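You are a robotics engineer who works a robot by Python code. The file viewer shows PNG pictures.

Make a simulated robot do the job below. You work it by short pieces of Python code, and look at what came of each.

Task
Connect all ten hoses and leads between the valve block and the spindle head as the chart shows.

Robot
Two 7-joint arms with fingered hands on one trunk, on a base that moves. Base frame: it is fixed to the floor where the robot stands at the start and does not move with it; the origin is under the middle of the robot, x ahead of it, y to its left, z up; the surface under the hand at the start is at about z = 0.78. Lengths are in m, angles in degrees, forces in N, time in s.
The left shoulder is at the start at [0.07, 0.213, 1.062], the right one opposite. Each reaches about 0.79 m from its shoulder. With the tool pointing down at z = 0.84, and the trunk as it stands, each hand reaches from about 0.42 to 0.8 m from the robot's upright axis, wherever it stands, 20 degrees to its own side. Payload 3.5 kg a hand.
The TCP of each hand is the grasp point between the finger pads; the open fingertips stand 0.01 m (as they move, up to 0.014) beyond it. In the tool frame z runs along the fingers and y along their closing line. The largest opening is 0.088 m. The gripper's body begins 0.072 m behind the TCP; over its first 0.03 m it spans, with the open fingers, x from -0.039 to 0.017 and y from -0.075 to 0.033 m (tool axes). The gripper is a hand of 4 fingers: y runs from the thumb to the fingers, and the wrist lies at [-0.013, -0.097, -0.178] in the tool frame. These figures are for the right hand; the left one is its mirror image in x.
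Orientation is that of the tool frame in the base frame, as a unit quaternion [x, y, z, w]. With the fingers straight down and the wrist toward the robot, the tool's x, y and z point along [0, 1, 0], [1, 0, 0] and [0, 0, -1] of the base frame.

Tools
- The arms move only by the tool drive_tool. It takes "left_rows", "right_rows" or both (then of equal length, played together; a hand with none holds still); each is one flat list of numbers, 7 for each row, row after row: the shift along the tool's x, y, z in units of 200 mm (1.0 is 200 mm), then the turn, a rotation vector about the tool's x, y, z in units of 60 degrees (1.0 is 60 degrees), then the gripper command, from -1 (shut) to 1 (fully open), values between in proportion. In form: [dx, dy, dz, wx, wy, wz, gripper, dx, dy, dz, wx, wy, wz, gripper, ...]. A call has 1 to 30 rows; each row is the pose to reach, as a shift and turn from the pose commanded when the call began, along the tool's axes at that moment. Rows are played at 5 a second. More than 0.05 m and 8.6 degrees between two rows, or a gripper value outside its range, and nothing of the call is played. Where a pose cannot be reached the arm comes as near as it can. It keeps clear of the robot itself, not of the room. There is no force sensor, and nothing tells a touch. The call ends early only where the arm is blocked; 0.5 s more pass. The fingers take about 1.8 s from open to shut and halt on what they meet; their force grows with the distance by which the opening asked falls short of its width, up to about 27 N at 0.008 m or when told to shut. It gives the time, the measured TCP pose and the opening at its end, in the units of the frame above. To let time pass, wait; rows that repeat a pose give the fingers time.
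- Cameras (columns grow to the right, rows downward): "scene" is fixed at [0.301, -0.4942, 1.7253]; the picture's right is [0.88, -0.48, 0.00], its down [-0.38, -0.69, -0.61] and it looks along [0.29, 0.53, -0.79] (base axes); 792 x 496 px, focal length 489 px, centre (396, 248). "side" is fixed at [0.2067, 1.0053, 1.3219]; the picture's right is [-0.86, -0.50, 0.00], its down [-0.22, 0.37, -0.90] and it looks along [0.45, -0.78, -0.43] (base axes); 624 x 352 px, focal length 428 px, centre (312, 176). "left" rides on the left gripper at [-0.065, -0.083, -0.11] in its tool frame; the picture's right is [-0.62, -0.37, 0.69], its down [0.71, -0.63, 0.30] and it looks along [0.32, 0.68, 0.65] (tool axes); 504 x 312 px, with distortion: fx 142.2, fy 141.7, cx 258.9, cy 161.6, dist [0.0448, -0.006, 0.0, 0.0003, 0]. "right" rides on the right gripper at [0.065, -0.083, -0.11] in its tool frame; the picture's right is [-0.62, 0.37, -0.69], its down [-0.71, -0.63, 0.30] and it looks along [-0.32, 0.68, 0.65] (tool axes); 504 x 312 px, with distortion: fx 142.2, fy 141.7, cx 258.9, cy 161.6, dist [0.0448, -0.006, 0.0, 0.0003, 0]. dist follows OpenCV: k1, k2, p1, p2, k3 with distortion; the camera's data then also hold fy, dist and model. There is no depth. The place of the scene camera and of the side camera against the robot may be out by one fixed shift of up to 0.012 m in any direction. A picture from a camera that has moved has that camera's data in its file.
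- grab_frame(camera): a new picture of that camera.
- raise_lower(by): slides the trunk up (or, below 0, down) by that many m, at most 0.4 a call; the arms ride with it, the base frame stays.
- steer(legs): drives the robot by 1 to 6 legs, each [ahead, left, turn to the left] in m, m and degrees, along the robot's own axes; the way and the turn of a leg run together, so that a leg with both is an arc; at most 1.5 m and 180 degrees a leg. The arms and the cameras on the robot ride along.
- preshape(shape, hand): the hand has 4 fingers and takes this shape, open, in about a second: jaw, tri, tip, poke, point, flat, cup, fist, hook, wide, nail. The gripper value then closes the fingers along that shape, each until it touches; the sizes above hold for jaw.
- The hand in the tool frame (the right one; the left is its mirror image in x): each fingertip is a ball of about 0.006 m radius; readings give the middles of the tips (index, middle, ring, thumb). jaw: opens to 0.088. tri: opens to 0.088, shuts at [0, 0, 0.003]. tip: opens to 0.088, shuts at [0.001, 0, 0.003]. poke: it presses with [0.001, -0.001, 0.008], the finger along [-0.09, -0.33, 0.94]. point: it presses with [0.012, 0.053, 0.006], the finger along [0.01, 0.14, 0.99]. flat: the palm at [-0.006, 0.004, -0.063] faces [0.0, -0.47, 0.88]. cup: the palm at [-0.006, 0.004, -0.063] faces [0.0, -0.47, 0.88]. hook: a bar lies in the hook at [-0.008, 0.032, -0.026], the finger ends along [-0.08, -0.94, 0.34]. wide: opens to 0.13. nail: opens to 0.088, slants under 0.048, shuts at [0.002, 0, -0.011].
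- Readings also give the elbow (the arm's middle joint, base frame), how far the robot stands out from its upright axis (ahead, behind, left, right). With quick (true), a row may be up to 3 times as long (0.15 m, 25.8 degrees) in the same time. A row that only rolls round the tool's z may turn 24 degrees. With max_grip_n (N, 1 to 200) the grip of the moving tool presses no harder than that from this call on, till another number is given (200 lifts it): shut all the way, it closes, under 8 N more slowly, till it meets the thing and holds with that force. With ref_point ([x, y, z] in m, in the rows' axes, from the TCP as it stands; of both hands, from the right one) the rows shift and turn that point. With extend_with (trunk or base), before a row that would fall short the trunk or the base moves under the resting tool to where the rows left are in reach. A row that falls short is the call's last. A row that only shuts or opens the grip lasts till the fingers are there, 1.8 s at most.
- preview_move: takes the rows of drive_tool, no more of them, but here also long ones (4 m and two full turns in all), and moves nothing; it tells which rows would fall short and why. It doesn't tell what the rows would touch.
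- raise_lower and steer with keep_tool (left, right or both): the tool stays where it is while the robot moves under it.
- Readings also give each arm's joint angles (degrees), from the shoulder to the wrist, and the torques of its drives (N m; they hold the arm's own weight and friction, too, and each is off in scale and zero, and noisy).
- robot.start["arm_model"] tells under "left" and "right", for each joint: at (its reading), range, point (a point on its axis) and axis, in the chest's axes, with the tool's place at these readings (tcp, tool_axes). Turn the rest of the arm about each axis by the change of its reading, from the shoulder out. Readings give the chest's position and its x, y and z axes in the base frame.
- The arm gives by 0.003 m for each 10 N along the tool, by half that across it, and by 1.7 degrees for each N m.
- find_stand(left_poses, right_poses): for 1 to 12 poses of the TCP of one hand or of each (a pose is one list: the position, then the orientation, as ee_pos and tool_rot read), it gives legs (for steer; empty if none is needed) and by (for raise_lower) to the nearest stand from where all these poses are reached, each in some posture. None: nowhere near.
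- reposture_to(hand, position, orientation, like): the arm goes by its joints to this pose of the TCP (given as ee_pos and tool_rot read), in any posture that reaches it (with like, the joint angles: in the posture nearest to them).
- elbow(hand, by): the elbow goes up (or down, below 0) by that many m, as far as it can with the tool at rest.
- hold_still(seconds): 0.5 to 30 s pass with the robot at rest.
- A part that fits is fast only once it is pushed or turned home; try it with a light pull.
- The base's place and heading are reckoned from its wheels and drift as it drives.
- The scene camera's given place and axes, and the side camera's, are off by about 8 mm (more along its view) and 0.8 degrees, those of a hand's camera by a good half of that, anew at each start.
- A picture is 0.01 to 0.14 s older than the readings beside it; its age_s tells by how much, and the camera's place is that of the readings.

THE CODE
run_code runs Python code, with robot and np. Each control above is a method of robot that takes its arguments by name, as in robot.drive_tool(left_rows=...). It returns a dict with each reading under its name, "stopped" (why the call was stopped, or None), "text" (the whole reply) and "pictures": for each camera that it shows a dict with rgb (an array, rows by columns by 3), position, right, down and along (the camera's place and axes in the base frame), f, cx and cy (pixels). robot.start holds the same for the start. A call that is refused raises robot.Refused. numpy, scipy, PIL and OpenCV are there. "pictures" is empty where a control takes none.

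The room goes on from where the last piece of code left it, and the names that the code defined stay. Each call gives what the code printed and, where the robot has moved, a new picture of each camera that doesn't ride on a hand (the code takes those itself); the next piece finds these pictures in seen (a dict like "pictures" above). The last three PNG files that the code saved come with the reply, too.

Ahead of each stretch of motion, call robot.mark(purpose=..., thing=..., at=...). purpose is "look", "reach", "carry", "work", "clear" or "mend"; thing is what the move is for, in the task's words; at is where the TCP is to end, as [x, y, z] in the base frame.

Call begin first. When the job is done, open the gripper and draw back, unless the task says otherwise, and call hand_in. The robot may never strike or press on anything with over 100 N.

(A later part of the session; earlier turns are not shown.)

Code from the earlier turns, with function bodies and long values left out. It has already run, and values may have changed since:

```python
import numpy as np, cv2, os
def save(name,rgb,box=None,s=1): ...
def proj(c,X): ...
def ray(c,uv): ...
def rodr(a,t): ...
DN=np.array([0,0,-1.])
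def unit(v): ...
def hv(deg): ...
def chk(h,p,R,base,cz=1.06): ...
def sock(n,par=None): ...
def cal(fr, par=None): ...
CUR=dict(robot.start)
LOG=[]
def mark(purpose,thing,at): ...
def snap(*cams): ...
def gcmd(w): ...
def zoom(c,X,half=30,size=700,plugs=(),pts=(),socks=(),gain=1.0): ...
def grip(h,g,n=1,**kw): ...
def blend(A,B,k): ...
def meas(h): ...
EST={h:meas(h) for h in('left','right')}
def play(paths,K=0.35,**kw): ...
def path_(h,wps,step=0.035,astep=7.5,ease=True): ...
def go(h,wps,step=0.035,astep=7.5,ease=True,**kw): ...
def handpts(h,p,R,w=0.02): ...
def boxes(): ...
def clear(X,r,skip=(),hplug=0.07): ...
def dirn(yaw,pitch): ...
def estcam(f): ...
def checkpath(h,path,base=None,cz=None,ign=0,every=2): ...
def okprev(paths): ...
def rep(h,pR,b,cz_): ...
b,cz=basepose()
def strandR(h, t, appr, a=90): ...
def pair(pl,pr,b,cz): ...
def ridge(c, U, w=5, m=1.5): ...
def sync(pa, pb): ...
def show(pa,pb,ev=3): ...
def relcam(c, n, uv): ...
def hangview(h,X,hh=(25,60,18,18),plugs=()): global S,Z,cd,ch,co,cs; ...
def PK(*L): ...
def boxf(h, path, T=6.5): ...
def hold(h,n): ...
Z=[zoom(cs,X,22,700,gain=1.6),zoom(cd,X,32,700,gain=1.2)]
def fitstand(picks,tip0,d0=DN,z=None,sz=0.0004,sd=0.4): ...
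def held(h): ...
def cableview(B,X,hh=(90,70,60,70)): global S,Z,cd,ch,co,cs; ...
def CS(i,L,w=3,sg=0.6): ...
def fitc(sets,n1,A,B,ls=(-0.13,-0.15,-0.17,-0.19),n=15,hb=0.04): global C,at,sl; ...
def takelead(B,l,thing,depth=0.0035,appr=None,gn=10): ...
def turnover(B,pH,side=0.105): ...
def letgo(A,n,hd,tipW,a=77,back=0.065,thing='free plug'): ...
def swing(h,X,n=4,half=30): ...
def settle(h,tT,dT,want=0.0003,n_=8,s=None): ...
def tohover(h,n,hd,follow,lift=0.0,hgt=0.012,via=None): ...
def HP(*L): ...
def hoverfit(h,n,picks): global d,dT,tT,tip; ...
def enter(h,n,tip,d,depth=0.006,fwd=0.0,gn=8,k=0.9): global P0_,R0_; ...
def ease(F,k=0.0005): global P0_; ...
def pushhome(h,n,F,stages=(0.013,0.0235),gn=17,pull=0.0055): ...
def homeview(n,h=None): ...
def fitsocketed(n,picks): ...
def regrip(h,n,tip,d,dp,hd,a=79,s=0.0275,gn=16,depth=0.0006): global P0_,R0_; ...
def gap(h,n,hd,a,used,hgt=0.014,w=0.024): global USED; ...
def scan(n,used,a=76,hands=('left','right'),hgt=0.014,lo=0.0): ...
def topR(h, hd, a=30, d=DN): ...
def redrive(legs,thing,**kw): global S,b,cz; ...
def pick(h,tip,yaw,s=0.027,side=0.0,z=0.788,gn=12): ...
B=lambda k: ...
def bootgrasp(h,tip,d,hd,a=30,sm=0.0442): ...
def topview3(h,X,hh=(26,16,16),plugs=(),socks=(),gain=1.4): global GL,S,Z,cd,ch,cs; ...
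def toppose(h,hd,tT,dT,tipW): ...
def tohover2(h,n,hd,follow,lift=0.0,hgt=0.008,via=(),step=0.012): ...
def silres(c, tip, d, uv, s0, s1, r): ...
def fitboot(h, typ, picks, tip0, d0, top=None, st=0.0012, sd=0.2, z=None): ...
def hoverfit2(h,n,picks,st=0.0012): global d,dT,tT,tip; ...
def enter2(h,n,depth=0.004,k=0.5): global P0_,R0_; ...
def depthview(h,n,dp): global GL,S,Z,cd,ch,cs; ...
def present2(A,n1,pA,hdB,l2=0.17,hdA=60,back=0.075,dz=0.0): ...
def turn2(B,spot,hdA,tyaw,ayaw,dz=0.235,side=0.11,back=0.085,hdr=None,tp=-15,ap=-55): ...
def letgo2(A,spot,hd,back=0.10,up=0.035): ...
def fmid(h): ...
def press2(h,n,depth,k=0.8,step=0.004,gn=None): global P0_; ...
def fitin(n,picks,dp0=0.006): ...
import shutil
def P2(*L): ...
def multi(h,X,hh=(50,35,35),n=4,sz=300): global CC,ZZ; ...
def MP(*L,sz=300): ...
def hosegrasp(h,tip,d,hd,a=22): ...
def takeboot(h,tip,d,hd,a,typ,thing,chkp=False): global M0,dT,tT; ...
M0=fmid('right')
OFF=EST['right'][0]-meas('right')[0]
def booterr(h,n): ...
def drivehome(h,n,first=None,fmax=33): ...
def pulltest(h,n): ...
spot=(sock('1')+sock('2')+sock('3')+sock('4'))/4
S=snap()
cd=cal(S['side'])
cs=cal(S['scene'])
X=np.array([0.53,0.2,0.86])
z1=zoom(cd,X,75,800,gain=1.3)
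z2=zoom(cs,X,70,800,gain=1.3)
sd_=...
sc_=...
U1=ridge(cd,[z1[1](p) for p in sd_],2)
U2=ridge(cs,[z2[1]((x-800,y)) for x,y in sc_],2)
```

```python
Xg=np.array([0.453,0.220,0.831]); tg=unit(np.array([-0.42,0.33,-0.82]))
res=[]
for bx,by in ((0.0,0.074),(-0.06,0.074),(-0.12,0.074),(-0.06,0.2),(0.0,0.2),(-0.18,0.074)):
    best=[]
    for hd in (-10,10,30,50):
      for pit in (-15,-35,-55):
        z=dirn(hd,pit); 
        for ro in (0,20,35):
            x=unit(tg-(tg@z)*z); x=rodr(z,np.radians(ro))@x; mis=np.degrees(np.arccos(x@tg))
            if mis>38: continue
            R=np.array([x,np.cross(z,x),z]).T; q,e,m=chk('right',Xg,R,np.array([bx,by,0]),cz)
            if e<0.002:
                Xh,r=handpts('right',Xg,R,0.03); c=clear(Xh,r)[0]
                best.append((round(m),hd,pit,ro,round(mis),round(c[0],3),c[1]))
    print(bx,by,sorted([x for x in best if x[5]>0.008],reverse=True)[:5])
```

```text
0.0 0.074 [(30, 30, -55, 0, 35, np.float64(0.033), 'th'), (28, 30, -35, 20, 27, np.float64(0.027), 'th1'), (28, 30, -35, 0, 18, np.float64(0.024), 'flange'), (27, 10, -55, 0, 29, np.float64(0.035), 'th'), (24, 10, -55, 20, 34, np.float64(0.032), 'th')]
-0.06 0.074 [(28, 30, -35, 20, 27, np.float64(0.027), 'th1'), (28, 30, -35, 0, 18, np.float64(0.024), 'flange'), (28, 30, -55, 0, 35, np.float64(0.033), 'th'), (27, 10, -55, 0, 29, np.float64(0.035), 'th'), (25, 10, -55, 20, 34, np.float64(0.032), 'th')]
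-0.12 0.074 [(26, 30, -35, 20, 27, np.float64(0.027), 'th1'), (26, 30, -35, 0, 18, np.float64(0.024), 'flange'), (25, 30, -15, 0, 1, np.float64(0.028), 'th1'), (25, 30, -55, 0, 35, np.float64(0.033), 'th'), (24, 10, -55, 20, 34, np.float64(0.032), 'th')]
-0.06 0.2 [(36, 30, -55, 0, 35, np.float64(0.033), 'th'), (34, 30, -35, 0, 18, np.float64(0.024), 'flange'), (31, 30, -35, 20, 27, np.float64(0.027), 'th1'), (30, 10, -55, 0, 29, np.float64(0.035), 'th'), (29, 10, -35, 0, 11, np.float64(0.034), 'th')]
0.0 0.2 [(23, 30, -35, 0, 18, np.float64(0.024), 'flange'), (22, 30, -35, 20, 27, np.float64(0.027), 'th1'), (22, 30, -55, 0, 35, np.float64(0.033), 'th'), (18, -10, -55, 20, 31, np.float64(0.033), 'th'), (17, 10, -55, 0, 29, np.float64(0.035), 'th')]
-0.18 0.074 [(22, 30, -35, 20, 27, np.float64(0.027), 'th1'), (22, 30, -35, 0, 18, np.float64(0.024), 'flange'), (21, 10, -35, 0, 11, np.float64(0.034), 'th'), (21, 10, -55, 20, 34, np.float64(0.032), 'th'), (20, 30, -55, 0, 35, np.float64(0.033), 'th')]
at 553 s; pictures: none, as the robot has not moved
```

```python
_mark=mark
def mark(purpose,thing,at): _mark('mend' if MEND else purpose,thing,at)
MEND=True
redrive([[-0.07,0,0]],'red hose')
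z=dirn(30,-42); x=unit(tg-(tg@z)*z); Rg=np.array([x,np.cross(z,x),z]).T; pre=Xg-0.055*z
pa=path_('right',[(np.array([0.41,0.19,1.03]),blend(EST['right'],(pre,Rg),0.6)[1],None),(pre,Rg,gcmd(0.04))],step=0.03)
RL=topR('left',-88,25); pL=spot+[-0.01,0.13,0.11]
pb=path_('left',[(np.array([0.56,0.40,1.18]),blend(EST['left'],(pL,RL),0.5)[1],None),(pL,RL,gcmd(0.028))],step=0.03)
P={'left':pb,'right':pa}; P['left'],P['right']=sync(pb,pa); show(P['left'],P['right'],4); checkpath('right',P['right']); checkpath('left',P['left'])
if okprev(P):
    mark('reach','red hose',Xg); play(P); cableview('right',Xg,hh=(60,50,35,35))
```

```text
[0.0105, 0.0755, 0.2] [0.012, 0.0748, 1.0622] 554.7
left [('5', [-1.7, -0.7]), ('6', [-1.8, -0.3]), ('8', [-1.9, -0.4])]
right [('1', [-1.1, 1.1]), ('2', [-1.0, 1.1]), ('3', [-0.8, 1.4]), ('4', [-1.1, 1.3]), ('5', [-0.9, 1.5]), ('6', [-0.0, 1.3])]
(np.float64(0.009191069783144636), np.float64(0.07492087870394383), np.float64(-0.06132877168900466)) 1.0622 [0.0002 0.0001 0.    ]
0 [0.558 0.328 1.334] [0.481 0.176 1.192] d 0.222 L m33 e0.000 R m18 e0.000 gap 0.186 th/idx
4 [0.559 0.375 1.265] [0.441 0.181 1.139] d 0.259 L m33 e0.000 R m18 e0.000 gap 0.210 th/idx1
8 [0.56  0.4   1.177] [0.414 0.187 1.072] d 0.279 L m28 e0.000 R m8 e0.000 gap 0.221 th/idx1
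12 [0.564 0.398 1.085] [0.41  0.192 0.994] d 0.273 L m29 e0.000 R m8 e0.000 gap 0.215 th1/idx1
16 [0.57  0.39  0.995] [0.414 0.198 0.899] d 0.266 L m35 e0.000 R m15 e0.000 gap 0.215 th/mid
18 [0.572 0.386 0.97 ] [0.418 0.2   0.868] d 0.263 L m37 e0.000 R m19 e0.000 gap 0.213 th/mid
right rows 19 min margin 7 ikerr 0.000 closest 0.059 ('th2', 'nose', 18)
left rows 19 min margin 27 ikerr 0.000 closest 0.119 ('th', 'valve', 18)
left at [0.5727 0.3865 0.9686] err mm [ 0.5  0.7 -1.8] deg [ 0.2 -0.2  0. ] open 0.0262 q [132  64  56  93  48 -15 -43] t 561.1
right at [0.4174 0.1994 0.8661] err mm [-0.2 -0.2 -1.7] deg [-0.3  0.   0.1] open 0.0405 q [ 112    6   38  125  -35   43 -122] t 561.1
at 561 s; pictures: scene, side, a.png
```

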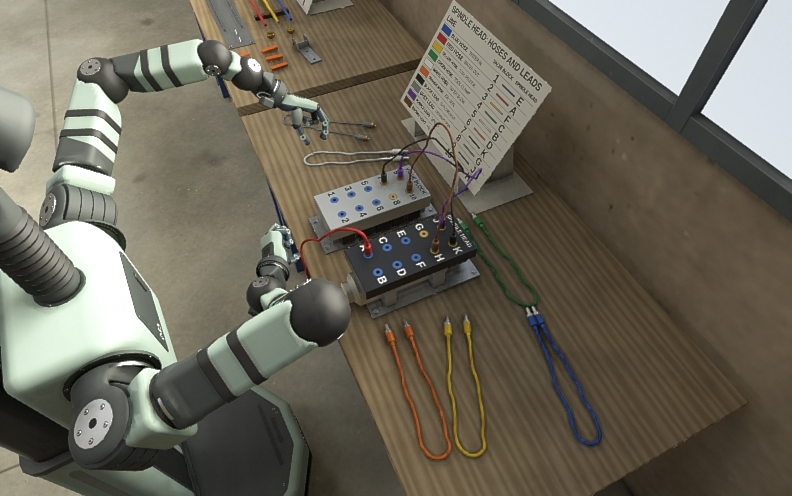

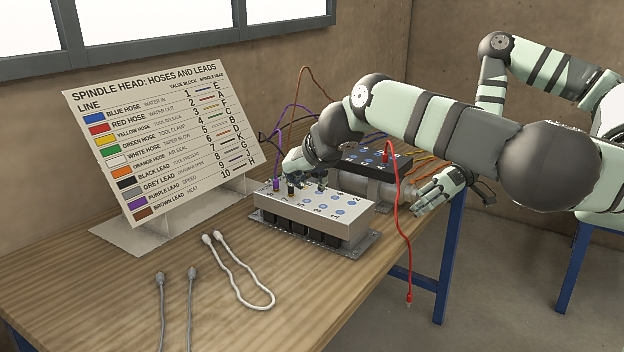

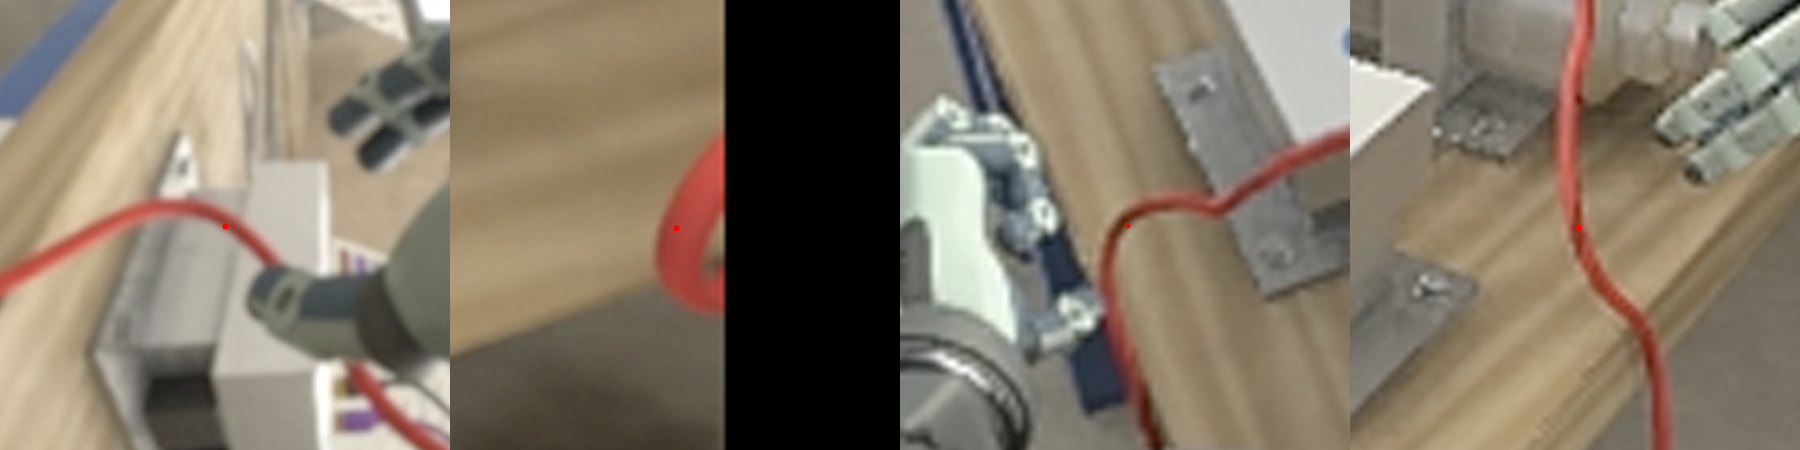

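```python
X1=np.array([0.4505,0.2215,0.826]); R=EST['right'][1]; pg=X1+0.004*R[:,2]-R@np.array([0,0,0.003])
mark('reach','red hose',pg); go('right',[(pg-0.022*R[:,2],R,gcmd(0.034)),(pg,R,gcmd(0.026))],step=0.02)
grip('right',-1,n=1,max_grip_n=10); print(CUR['right_fingertips'])
f=snap('right','side'); save('a.png',np.hstack([zoom(estcam(f['right']),X1,45,450,gain=1.4)[0],zoom(cal(f['side']),X1,25,450,gain=1.4)[0]]))
```

```text
right at [0.452  0.2217 0.8255] err mm [ 0.9 -0.2  0.2] deg [-0.2  0.  -0.1] open 0.0259 q [ 105    3   37  112  -34   38 -120] t 562.5
right open 0.0 tips [[0.0082, 0.0025, 0.0039], [-0.0001, -0.0098, 0.004]] t 564.2
[[0.0082, 0.0025, 0.0039], [-0.0067, 0.0019, 0.0054], [-0.0202, -0.006, -0.0471], [-0.0001, -0.0098, 0.004]]
at 565 s; pictures: scene, side, a.png
```

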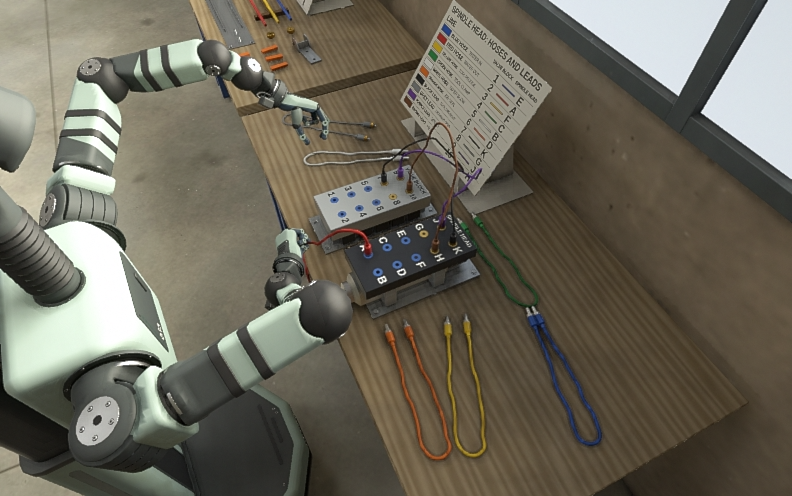

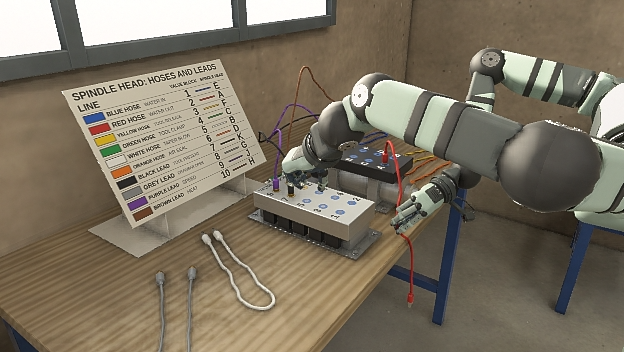

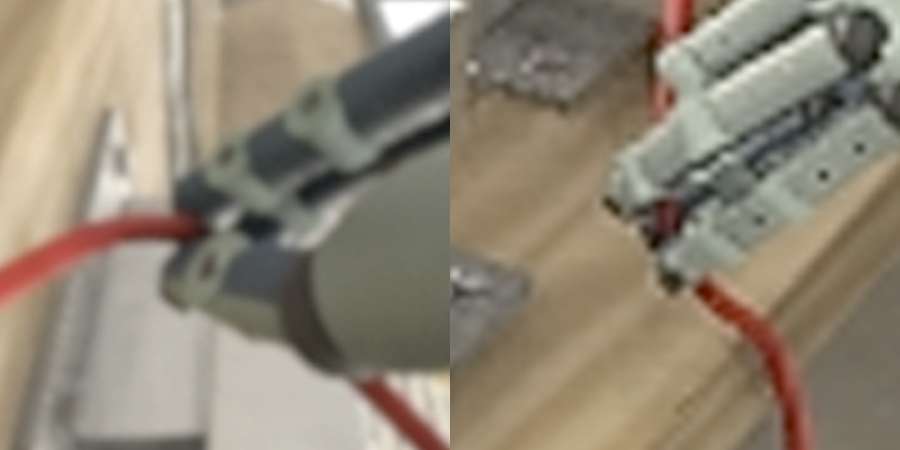

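```python
p,R=EST['right']; RH=strandR('right',dirn(105,10),dirn(20,-45)); bo=sock('A')+[0,0,0.038]
wp=[(np.array([0.443,0.213,0.93]),blend((p,R),(p,RH),0.3)[1],None),(np.array([0.45,0.195,1.04]),blend((p,R),(p,RH),0.7)[1],None),(np.array([0.495,0.175,1.12]),RH,None)]
pa=boxf('right',path_('right',wp,step=0.026),5); checkpath('right',pa,ign=11); print(max(np.linalg.norm(x[0]-bo) for x in pa)); show(hold('left',len(pa)),pa,5)
if okprev({'right':pa}):
    mark('carry','red hose',wp[-1][0]); play({'right':pa}); print(CUR['right_fingertips'])
```

```text
right rows 18 min margin 9 ikerr 0.000 closest 0.026 ('flange', 'nose', 0)
0.21806989167771812
0 [0.572 0.386 0.97 ] [0.451 0.222 0.827] d 0.249 L m37 e0.000 R m28 e0.000 gap 0.195 th/ringA
5 [0.572 0.386 0.97 ] [0.444 0.215 0.905] d 0.223 L m37 e0.000 R m21 e0.000 gap 0.170 th1/idx1
10 [0.572 0.386 0.97 ] [0.451 0.197 1.029] d 0.233 L m37 e0.000 R m17 e0.000 gap 0.132 cam/idx2
15 [0.572 0.386 0.97 ] [0.49  0.177 1.114] d 0.267 L m37 e0.000 R m17 e0.000 gap 0.158 cam/idx
17 [0.572 0.386 0.97 ] [0.495 0.175 1.12 ] d 0.270 L m37 e0.000 R m17 e0.000 gap 0.162 cam/idx
right at [0.4945 0.1743 1.1206] err mm [-0.5 -0.7  0.6] deg [ 0.1 -0.1 -0.1] open 0.0 q [142   1  80 114  75  37  24] t 573.1
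[[0.0082, 0.0025, 0.0039], [-0.0108, -0.0013, 0.0039], [-0.0211, -0.0032, -0.0553], [-0.0001, -0.0068, 0.0041]]
at 573 s; pictures: scene, side
```

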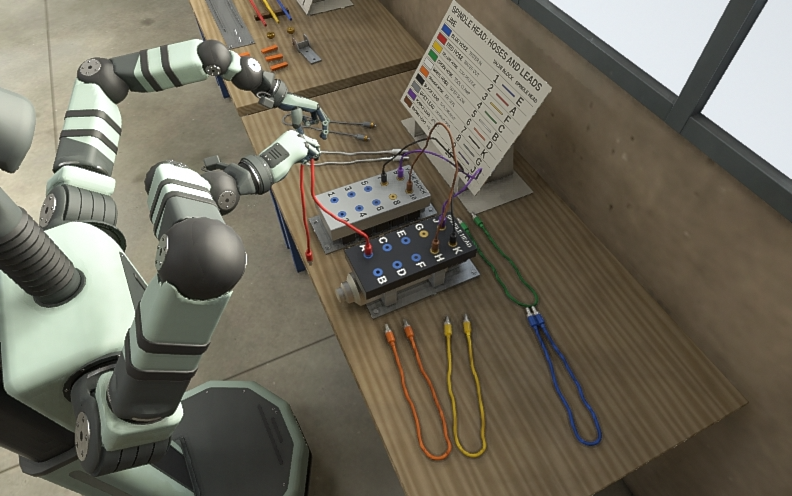

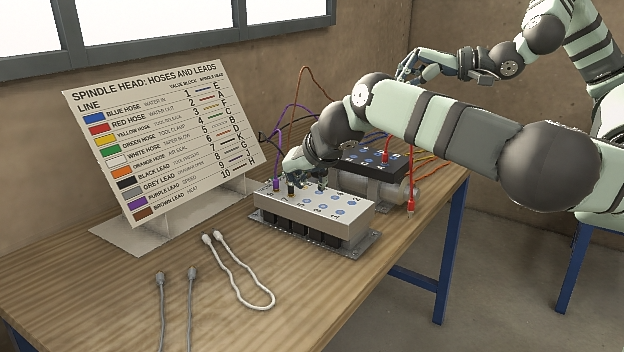

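```python
X=np.array([0.45,0.19,0.87]); multi('right',X,hh=(60,30,30),n=4)
f=snap(); save('b.png',np.hstack([cv2.resize(f['right']['rgb'],None,fx=1.7,fy=1.7),zoom(cal(f['scene']),np.array([0.5,0.15,1.02]),70,530)[0]]))
```

```text
at 576 s; pictures: a.png, b.png
```

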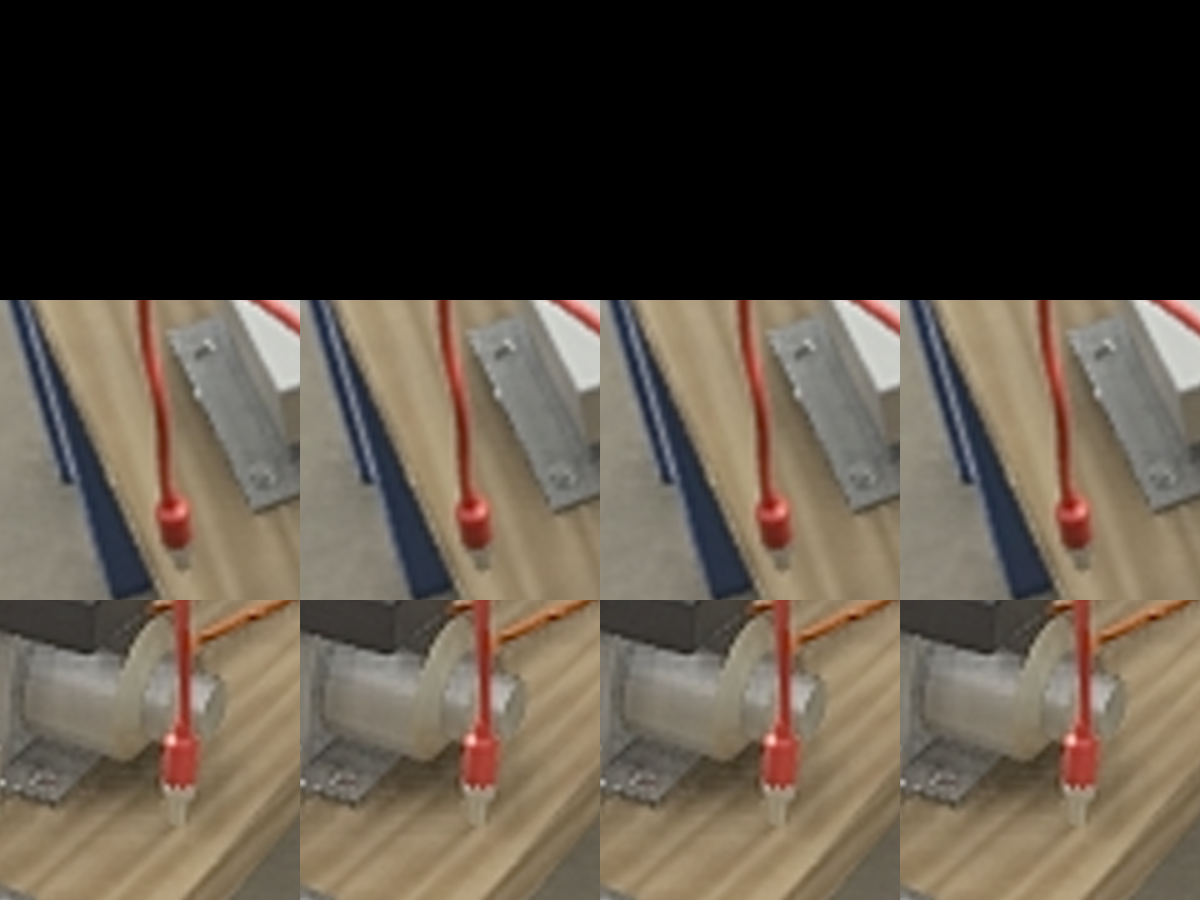

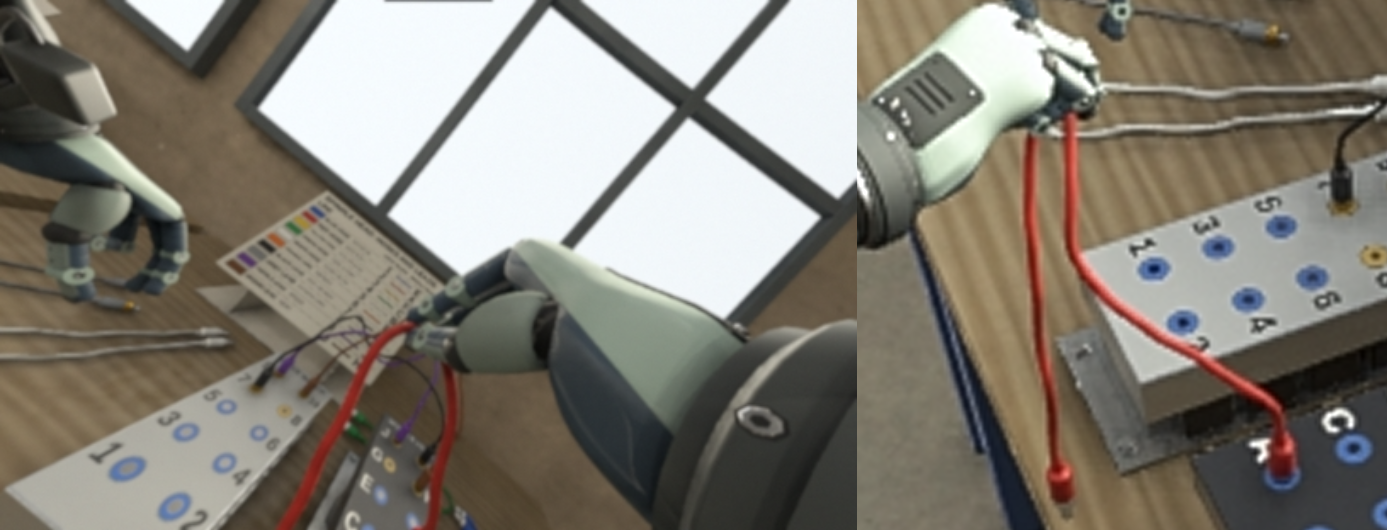

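```python
ta,da=fitstand(MP((1,0.022,177,542,0.6),(1,0.043,174,512,0.8),(1,0.0,183,567,0.8),(2,0.0,177,825,0.6),(2,0.022,179,785,0.6),(2,0.043,181,740,0.6)),X)
p,R=EST['right']; off=ta-p; print(off)
for sp in (spot,0.5*(sock('2')+sock('4')),sock('2')+[-0.018,0.0,0]):
    for up in (0.0,0.012): q=sp-off+[0,0,up]; print(sp.round(3),q.round(3),np.linalg.norm(q-bo).round(3))
print(boxes()[:3])
```

```text
res [ 0.   0.2 -0.5 -0.   0.1 -0.5  0.5 -0.3  0.3 -0.  -0.7  0.2  0.4] sd mm [1.  1.5 0.8] deg [2.6 2.8] tip [0.4429 0.1607 0.8191] d [-0.058  0.028 -0.998] lean 4
[-0.0519 -0.014  -0.3011]
[0.582 0.256 0.86 ] [0.634 0.27  1.162] 0.313
[0.582 0.256 0.86 ] [0.634 0.27  1.174] 0.322
[0.58  0.231 0.86 ] [0.632 0.245 1.162] 0.298
[0.58  0.231 0.86 ] [0.632 0.245 1.174] 0.307
[0.541 0.232 0.86 ] [0.592 0.246 1.162] 0.29
[0.541 0.232 0.86 ] [0.592 0.246 1.174] 0.299
[('valve', array([0.6481, 0.2512, 0.82  ]), np.float64(-0.07131482586597833), array([0.13  , 0.06  , 0.0405])), ('vplate', array([0.6481, 0.2512, 0.782 ]), np.float64(-0.07131482586597833), array([0.155, 0.062, 0.005])), ('spindle', array([0.6329, 0.0416, 0.838 ]), np.float64(-0.07122799312232457), array([0.13  , 0.06  , 0.0585]))]
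at 576 s; pictures: none, as the robot has not moved
```

```python
for hd in (-60,-75,-90,-105):
    g=hosegrasp('left',ta,da,hd,25); print(hd,pair(g,EST['right'],b,cz)[0],rep('left',g,b,cz))
out=[]
for hd in (-88,-100):
  gS=hosegrasp('left',sock('2')+[0,0,0.008],DN,hd,25); gS2=hosegrasp('left',sock('2')-[0,0,0.015],DN,hd,25)
  for pB in ((0.53,0.125,1.06),(0.58,0.13,1.07),(0.50,0.11,1.05),(0.56,0.11,1.08)):
    for ty,tp in ((105,10),(130,10),(130,35),(150,20),(105,45)):
        RB=strandR('right',dirn(ty,tp),dirn(ty-85,-40)); s_=pair(gS,(np.array(pB),RB),b,cz)[0].split(); s2=pair(gS2,(np.array(pB),RB),b,cz)[0].split()
        out.append((min(float(s_[7]),float(s2[7])),hd,pB,ty,tp,s_[1],s_[4],s_[8],round(np.linalg.norm(pB-sock('2')-[0,0,0.038]),3)))
for o in sorted(out,reverse=True)[:14]: print(o)
```

```text
-60 L m7 e0.000 R m17 e0.000 gap -0.026 fa1/cam m7 0.067 th2/nose
-75 L m7 e0.000 R m17 e0.000 gap -0.016 j5/cam m7 0.076 th2/nose
-90 L m10 e0.000 R m17 e0.000 gap 0.020 j5/cam m10 0.084 th2/nose
-105 L m15 e0.000 R m17 e0.000 gap 0.055 j5/cam m15 0.084 idx2/A
(0.129, -100, (0.56, 0.11, 1.08), 130, 10, 'm39', 'm28', 'cam/th', np.float64(0.219))
(0.127, -100, (0.56, 0.11, 1.08), 150, 20, 'm39', 'm38', 'cam/idx', np.float64(0.219))
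(0.125, -100, (0.58, 0.13, 1.07), 150, 20, 'm39', 'm42', 'knI/th', np.float64(0.201))
(0.121, -100, (0.56, 0.11, 1.08), 130, 35, 'm39', 'm28', 'cam/th', np.float64(0.219))
(0.12, -100, (0.58, 0.13, 1.07), 130, 10, 'm39', 'm34', 'cam/cam', np.float64(0.201))
(0.116, -100, (0.58, 0.13, 1.07), 130, 35, 'm39', 'm34', 'cam/th1', np.float64(0.201))
(0.113, -88, (0.56, 0.11, 1.08), 150, 20, 'm34', 'm38', 'cam/idx', np.float64(0.219))
(0.112, -88, (0.58, 0.13, 1.07), 150, 20, 'm34', 'm42', 'cam/th', np.float64(0.201))
(0.112, -88, (0.56, 0.11, 1.08), 130, 10, 'm34', 'm28', 'cam/th', np.float64(0.219))
(0.104, -88, (0.56, 0.11, 1.08), 130, 35, 'm34', 'm28', 'cam/th', np.float64(0.219))
(0.102, -88, (0.58, 0.13, 1.07), 130, 10, 'm34', 'm34', 'cam/cam', np.float64(0.201))
(0.101, -100, (0.56, 0.11, 1.08), 105, 45, 'm39', 'm16', 'cam/cam', np.float64(0.219))
(0.1, -88, (0.58, 0.13, 1.07), 130, 35, 'm34', 'm34', 'cam/th1', np.float64(0.201))
(0.1, -100, (0.5, 0.11, 1.05), 105, 10, 'm39', 'm12', 'cam/idx', np.float64(0.203))
at 576 s; pictures: none, as the robot has not moved
```

```python
pg,Rg=hosegrasp('left',ta,da,-102,25); pre=pg-0.042*hv(-102)+[0,0,0.01]
pb=path_('left',[(np.array([0.485,0.31,0.935]),Rg,None),(pre,Rg,gcmd(0.028))],step=0.025); checkpath('left',pb); show(pb,hold('right',len(pb)),3)
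if okprev({'left':pb}):
    mark('reach','boot of the red plug',pre); play({'left':pb}); hangview('left',ta+[0,0,0.03],hh=(32,60,20,20))
```

```text
left rows 12 min margin 17 ikerr 0.000 closest 0.035 ('mid', 'valve', 11)
0 [0.564 0.382 0.968] [0.495 0.175 1.12 ] d 0.266 L m36 e0.000 R m17 e0.000 gap 0.161 cam/idx
3 [0.512 0.344 0.951] [0.495 0.175 1.12 ] d 0.240 L m32 e0.000 R m17 e0.000 gap 0.136 cam/cam
6 [0.475 0.289 0.925] [0.495 0.175 1.12 ] d 0.227 L m25 e0.000 R m17 e0.000 gap 0.096 cam/cam
9 [0.457 0.227 0.896] [0.495 0.175 1.12 ] d 0.233 L m17 e0.000 R m17 e0.000 gap 0.081 cam/cam
11 [0.455 0.202 0.884] [0.495 0.175 1.12 ] d 0.241 L m16 e0.000 R m17 e0.000 gap 0.082 j5/cam
left at [0.455  0.2007 0.8835] err mm [-0.1 -0.8 -0.5] deg [0.1 0.1 0.1] open 0.0263 q [123  57  58 128  41   7 -24] t 578.8
loc left ['8', 'B'] shift mm [0.3 0.6 0.2] deg [ 0.02 -0.02  0.02] rms px 0.03
at 579 s; pictures: scene, side, a.png
```

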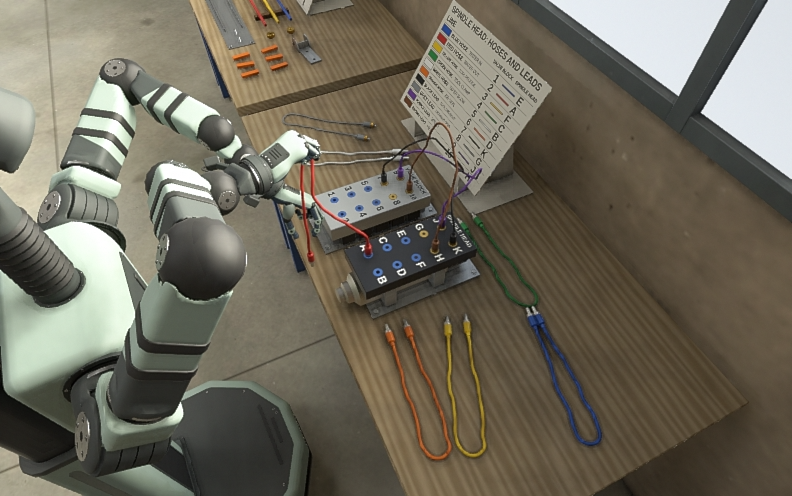

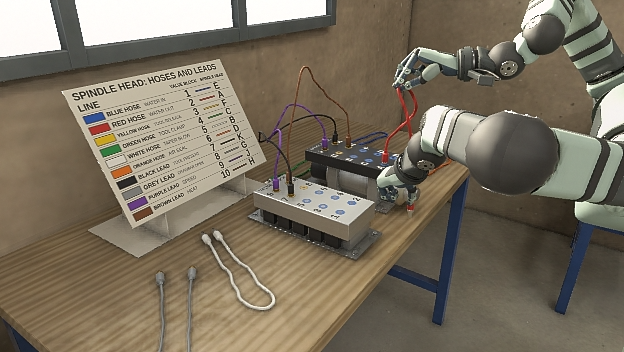

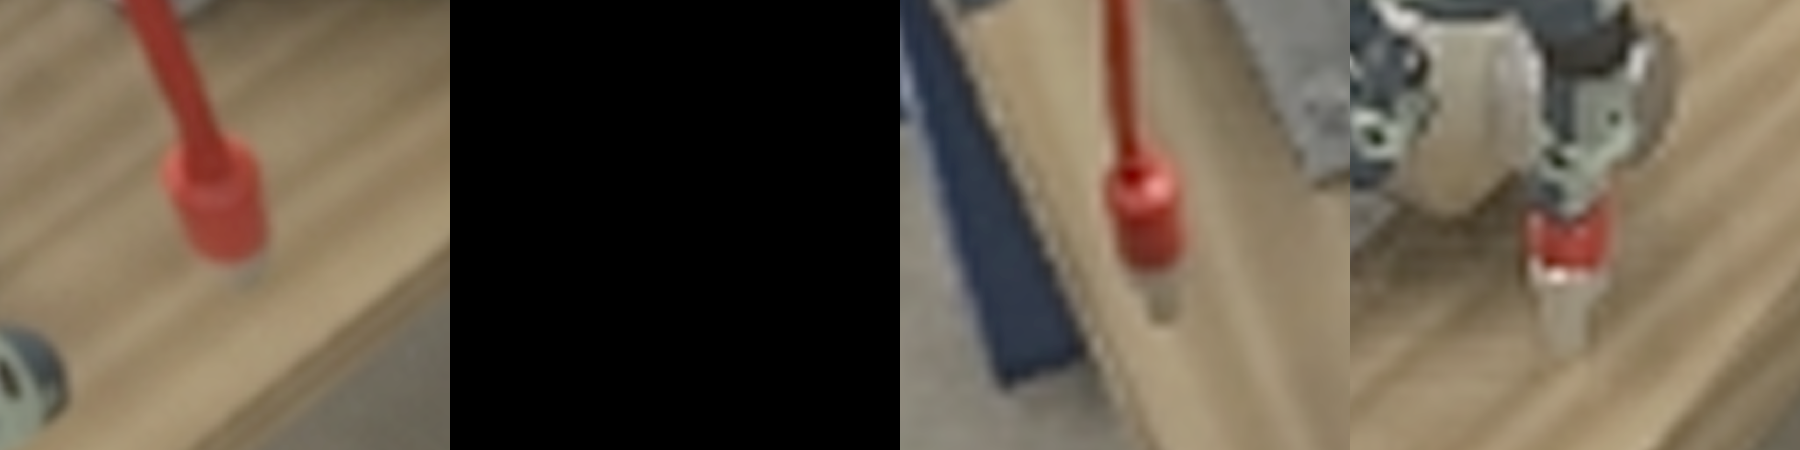

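```python
tip,d=fitstand(PK((0,0.043,212,172,0.4),(0,0.022,230,232,0.6),(0,0.0,243,272,1.0),(2,0.043,1143,182,0.7),(2,0.022,1151,245,0.7),(2,0.0,1160,312,0.8),(3,0.0,1563,350,0.6),(3,0.022,1567,263,0.6)),ta)
takeboot('left',tip,d,-102,24,'hose','boot of the red plug',chkp=True)
```

```text
res [ 0.  -0.1  0.1 -0.6 -0.8 -0.2  0.9 -0.7  0.3 -0.1  0.7  0.3  0.6  0.1  0.3  0.5 -0.7] sd mm [0.7 0.9 0.8] deg [1.4 1.3] tip [0.4446 0.1583 0.8197] d [-0.033 -0.017 -0.999] lean 2
L m13 e0.000 R m17 e0.000 gap 0.057 j5/cam
left at [0.447  0.1608 0.8758] err mm [0.3 0.4 1.3] deg [ 0.   0.1 -0.1] open 0.0189 q [120  51  59 131  38  15 -18] t 580.5
left open 0.0051 tips [[-0.0063, 0.0066, 0.0024], [-0.0012, -0.0071, 0.002]] t 581.8
[[-0.0063, 0.0066, 0.0024], [0.0068, 0.0061, 0.0025], [0.0209, -0.0058, -0.0481], [-0.0012, -0.0071, 0.002]]
loc left ['8', 'B', 'E', 'G'] shift mm [0.6 0.5 0.8] deg [ 0.05 -0.07  0.  ] rms px 0.07
at 582 s; pictures: scene, side, a.png
```

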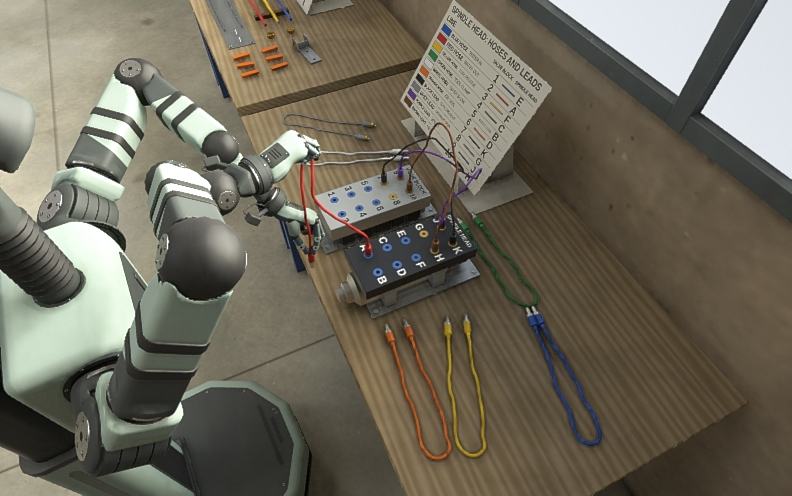

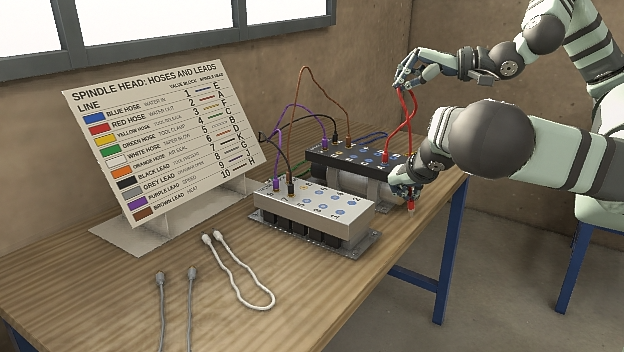

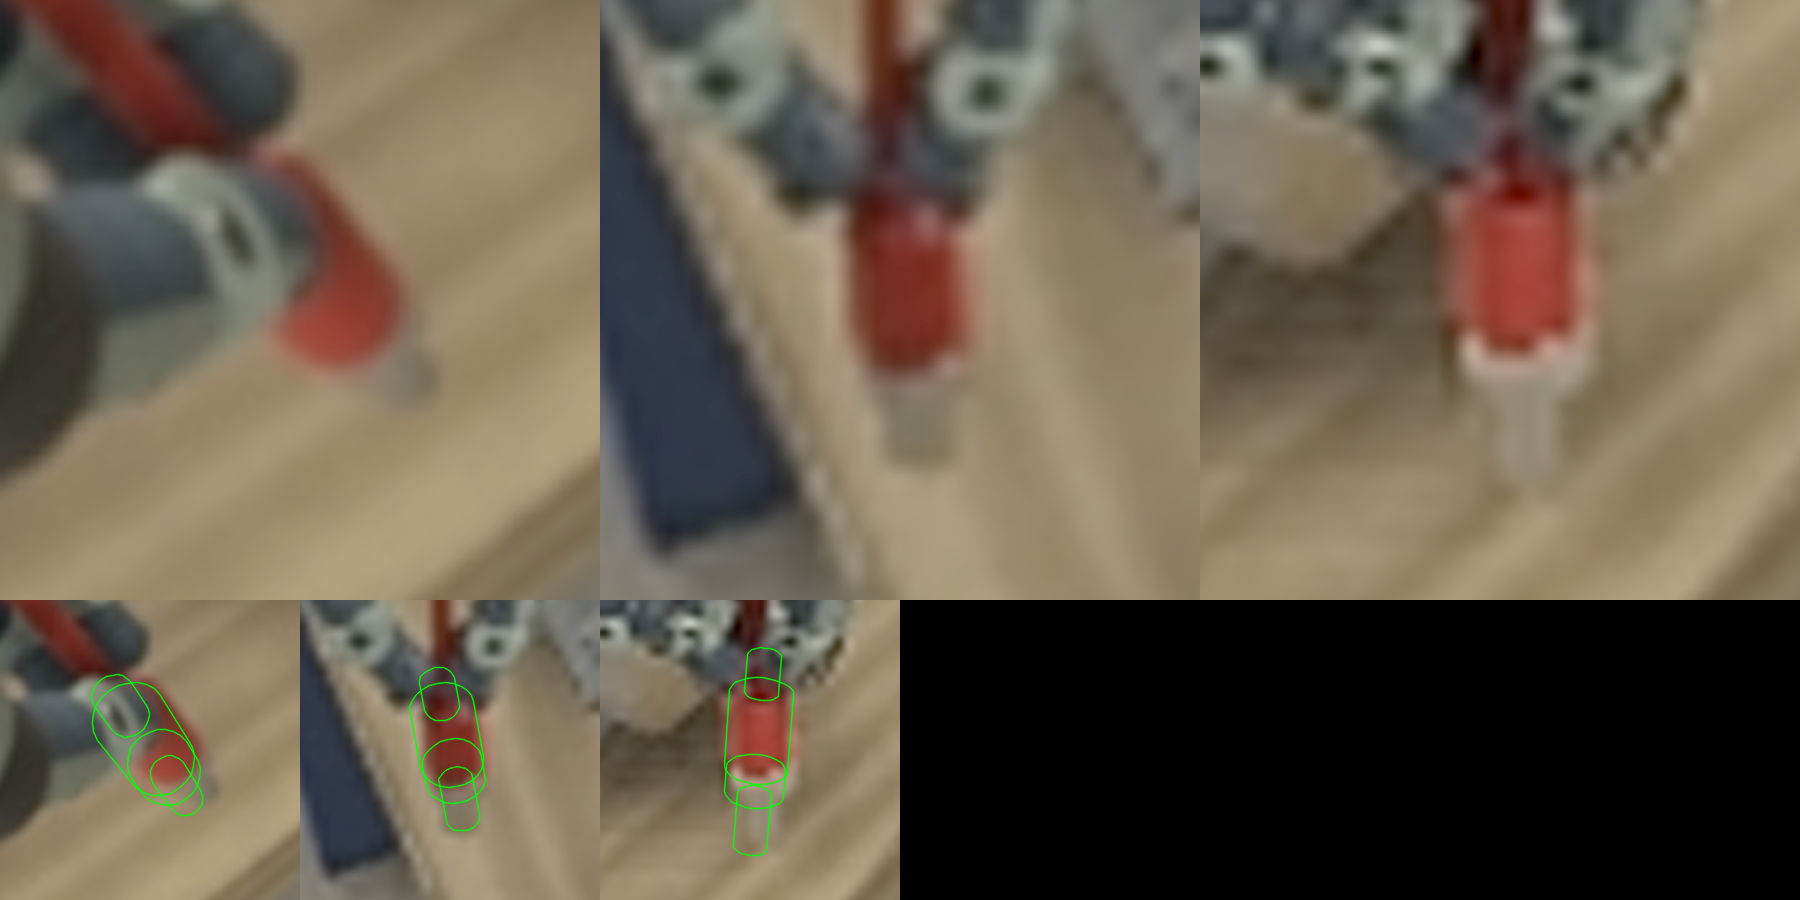

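```python
p,R=EST['left']
tip,d=fitboot('left','hose',HP((0,0.0,408,378,0.7),(0,'s',402,300,0.5),(0,'s',345,205,0.5),(0,'s',335,372,0.5),(1,0.0,918,440,0.7),(1,'s',850,290,0.5),(1,'s',968,290,0.5),(2,0.0,1530,478,0.6),(2,0.022,1522,330,0.6),(2,'s',1450,270,0.5),(2,'s',1590,270,0.5)),tip,d,top=(0.052,p+R@fmid('left')),st=0.002)
tT=R.T@(tip-p); dT=R.T@d
pH_,RH_=toppose('left',-92,tT,dT,sock('2')+[0,0,0.008])
pb=path_('left',[(p+[0.008,0.02,0.05],None,None),(pH_+[-0.045,-0.01,0.012],RH_,None),(pH_,RH_,None)],step=0.016,astep=5)
RB=strandR('right',dirn(140,15),dirn(55,-40)); pa=path_('right',[(np.array([0.535,0.14,1.105]),None,None),(np.array([0.575,0.125,1.07]),RB,None)],step=0.016,astep=5)
P={}; P['left'],P['right']=sync(pb,pa); show(P['left'],P['right'],3); print([round(np.linalg.norm(x[0]-y[0]),3) for x,y in zip(P['left'],P['right'])]); print(min((x[0]+x[1]@tT)[2] for x in P['left'] if x[0][0]>0.49))
if okprev(P):
    mark('carry','red plug to socket 2',pH_); play(P); p,R=EST['left']; topview3('left',sock('2')+[0,0,0.016],hh=(22,14,14),plugs=[(p+R@tT,R@dT,'hose')],socks=['2']); print(CUR['left_fingertips'])
MEND=False
```

```text
res [ 1.  -0.1 -0.1  0.  -0.6  0.4 -0.1 -0.  -0.1  0.4  1.3 -1.2 -0.  -0.5 -0.3 -0.1 -0.7  0.6  0.7] sd mm [0.7 0.7 0.9] deg [1.7 1.5] d [-0.1   -0.084 -0.991]
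0 [0.447 0.162 0.881] [0.499 0.171 1.119] d 0.244 L m13 e0.000 R m17 e0.000 gap 0.057 j5/cam
3 [0.452 0.176 0.921] [0.528 0.145 1.108] d 0.205 L m14 e0.000 R m21 e0.000 gap 0.038 cam/cam
6 [0.483 0.208 0.933] [0.552 0.133 1.095] d 0.191 L m17 e0.000 R m27 e0.000 gap 0.051 cam/cam
9 [0.525 0.228 0.933] [0.568 0.126 1.081] d 0.184 L m25 e0.000 R m31 e0.000 gap 0.093 cam/cam
12 [0.557 0.234 0.922] [0.575 0.125 1.07 ] d 0.184 L m32 e0.000 R m37 e0.000 gap 0.113 cam/th1
[np.float64(0.244), np.float64(0.232), np.float64(0.217), np.float64(0.205), np.float64(0.198), np.float64(0.194), np.float64(0.191), np.float64(0.189), np.float64(0.186), np.float64(0.184), np.float64(0.184), np.float64(0.184), np.float64(0.184)]
0.8684690264195233
left at [0.5576 0.2338 0.9223] err mm [ 0.9  0.2 -0.2] deg [-0.2 -0.2 -0.2] open 0.0048 q [125  50  58 112  42   7 -25] t 585.0
right at [0.5748 0.1232 1.0705] err mm [-0.2 -1.8  0.5] deg [-0.1 -0.  -0. ] open 0.0 q [122  34  56 107 -12  17 -53] t 585.0
loc left ['1', '8', 'E', 'F', 'G'] shift mm [-0.3  0.4  1.6] deg [ 0.01 -0.02 -0.05] rms px 0.14
[[-0.0063, 0.0066, 0.0024], [0.0068, 0.0061, 0.0025], [0.0209, -0.0045, -0.0552], [0.0, -0.0074, 0.003]]
at 585 s; pictures: scene, side, a.png
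```

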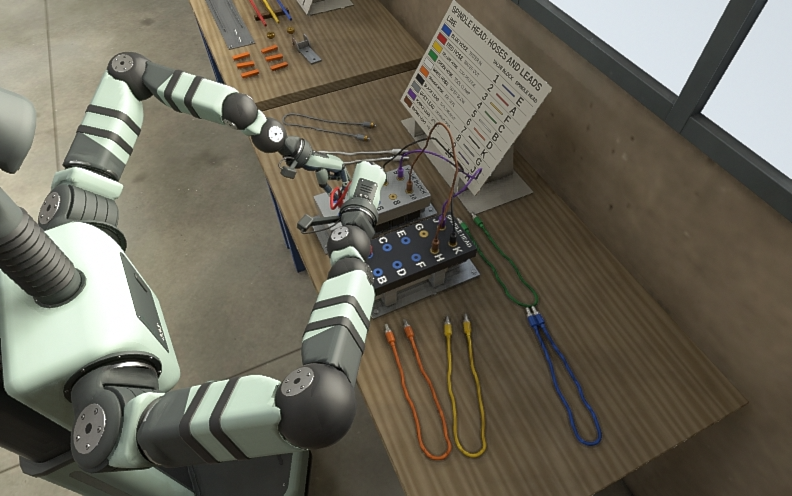

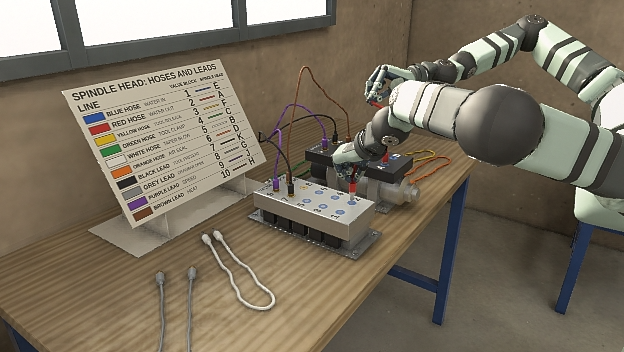

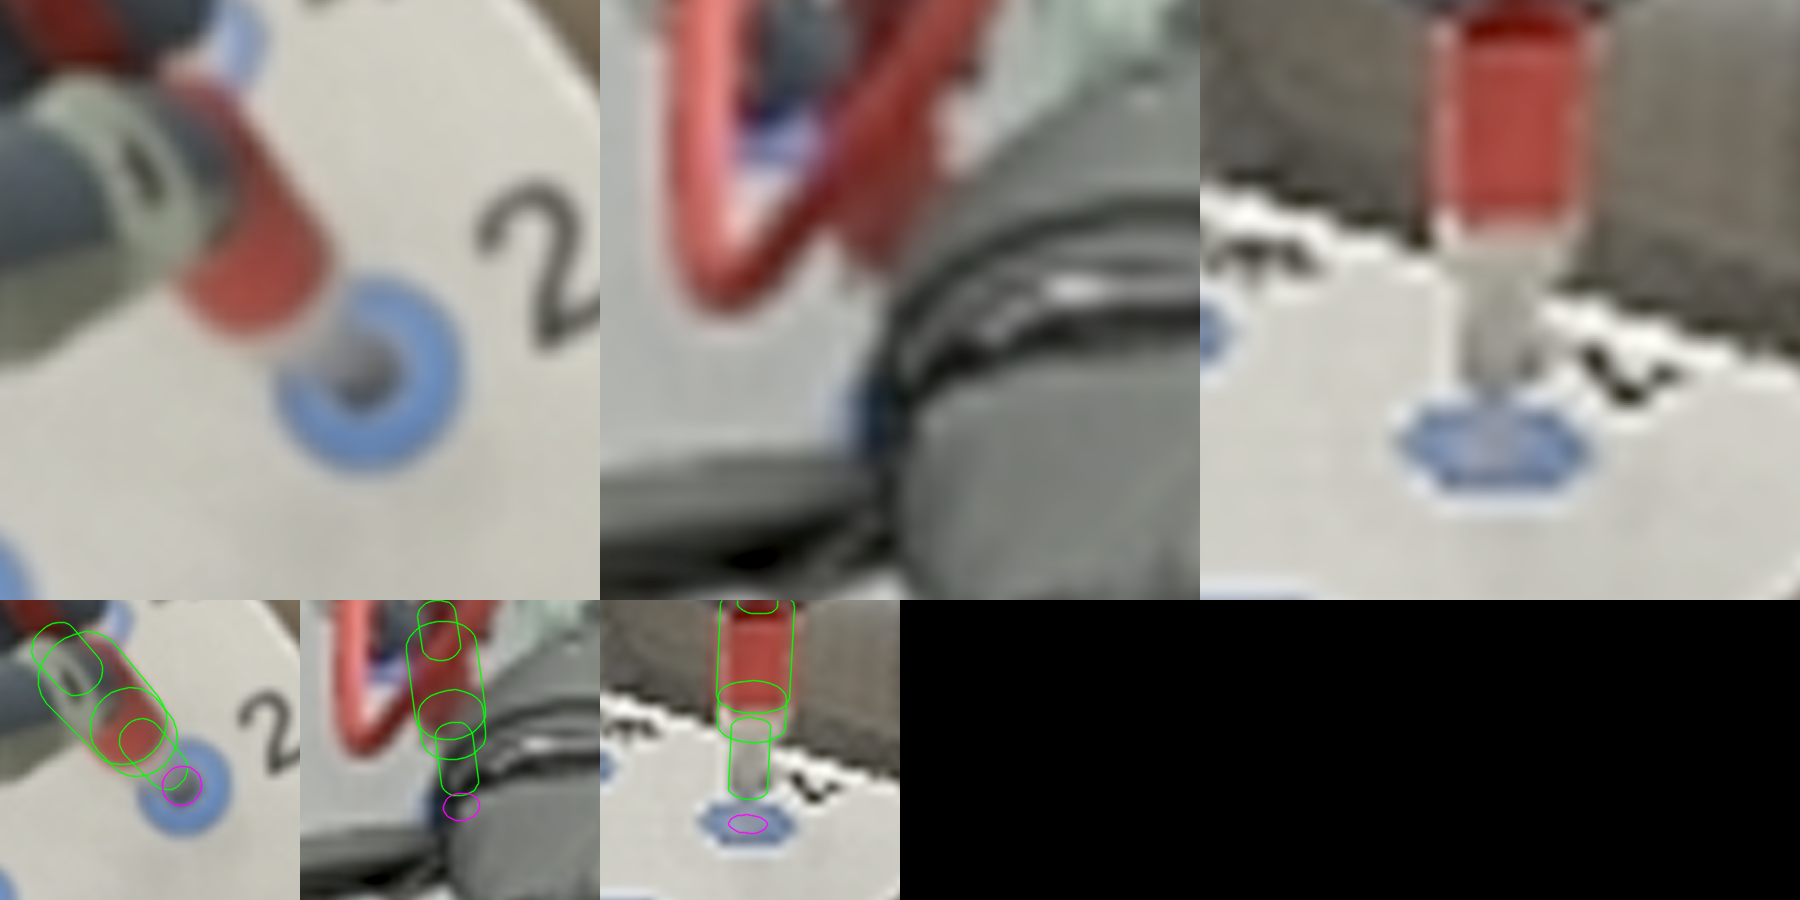

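```python
def hov(h,n,side=None,scene=None,picks=(),st=0.002):
    global cd,cs,OFF,M0
    if side: cd=relcam(cd,n,Z[2][1]((side[0]-1200,side[1])))
    if scene: cs=relcam(cs,n,Z[1][1]((scene[0]-600,scene[1])))
    hoverfit2(h,n,HP(*picks),st=st); M0=fmid(h); OFF=EST[h][0]-meas(h)[0]; shutil.copy('a.png','c.png')
def insert(h,n):
    if np.linalg.norm((tip-sock(n))[:2])>0.005 or d[2]>-0.99: print('check first'); return
    enter2(h,n,depth=0.006,k=0.7); e=booterr(h,n); print(e*1000)
    if e[2]<-0.002: return drivehome(h,n)
hov('left','2',side=(1495,447),picks=[(0,'s',245,112,0.5),(0,'s',318,218,0.5),(0,'s',325,285,0.5),(0,'s',250,343,0.5),(0,'s',183,300,0.5),(0,0.0,340,352,1.0),(2,'s',1436,80,0.4),(2,'s',1436,190,0.4),(2,'s',1590,80,0.4),(2,'s',1582,190,0.4),(2,0.022,1508,210,0.5),(2,0.0,1500,388,0.6)])
insert('left','2')
```

```text
res [-0.1 -0.  -1.   0.   0.2 -0.9 -0.3  0.2 -0.9 -0.4  0.1  0.4 -0.1  0.4  0.  -0.  -0.8 -0.   0.2] sd mm [0.9 0.9 0.8] deg [1.8 1.4] d [-0.011  0.009 -1.   ]
offset mm [-0.6  0.8  7.3] tipT [18.1 -1.8 52.9] dT [ 0.34 -0.06  0.94]
left at [0.557  0.2331 0.9115] err mm [ 0.  -0.4  1.1] deg [ 0.1 -0.   0.2] open 0.0048 q [123  50  58 112  40   9 -26] t 586.2
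force [-0.1 -0.1 -3. ] [[-6.3, 6.6, 2.4], [6.8, 6.1, 2.5], [0.0, -7.4, 3.0]]
loc left ['1', '8', 'G'] shift mm [1.  0.4 0.8] deg [-0.03 -0.06  0.09] rms px 0.17
[-0.6372 -0.3967 -3.4826]
cmd 18 force [ 0.  -1.  -9.1] depth [-1.1  1.1 12.2] open 0.0052 [[-7.6, 5.5, 2.9], [6.8, 6.1, 2.5], [-0.6, -6.1, 1.2]] t 587.1
   boot off / tip depth mm [ 1.2 -1.1 -9.8]
cmd 26 force [ -0.2  -0.5 -11.5] depth [-1.2  1.9 18. ] open 0.0059 [[-7.6, 5.5, 2.9], [6.8, 6.1, 2.5], [-0.6, -6.1, 1.2]] t 587.8
   boot off / tip depth mm [  0.4  -1.1 -15.6]
cmd 33 force [  0.1  -0.4 -19.1] depth [-2.9  2.7 19.5] open 0.0065 [[-7.6, 5.5, 2.9], [6.8, 6.1, 2.5], [-0.6, -6.1, 1.2]] t 588.4
   boot off / tip depth mm [  1.8  -1.  -17.1]
bottomed
at 588 s; pictures: scene, side, c.png, a.png
```

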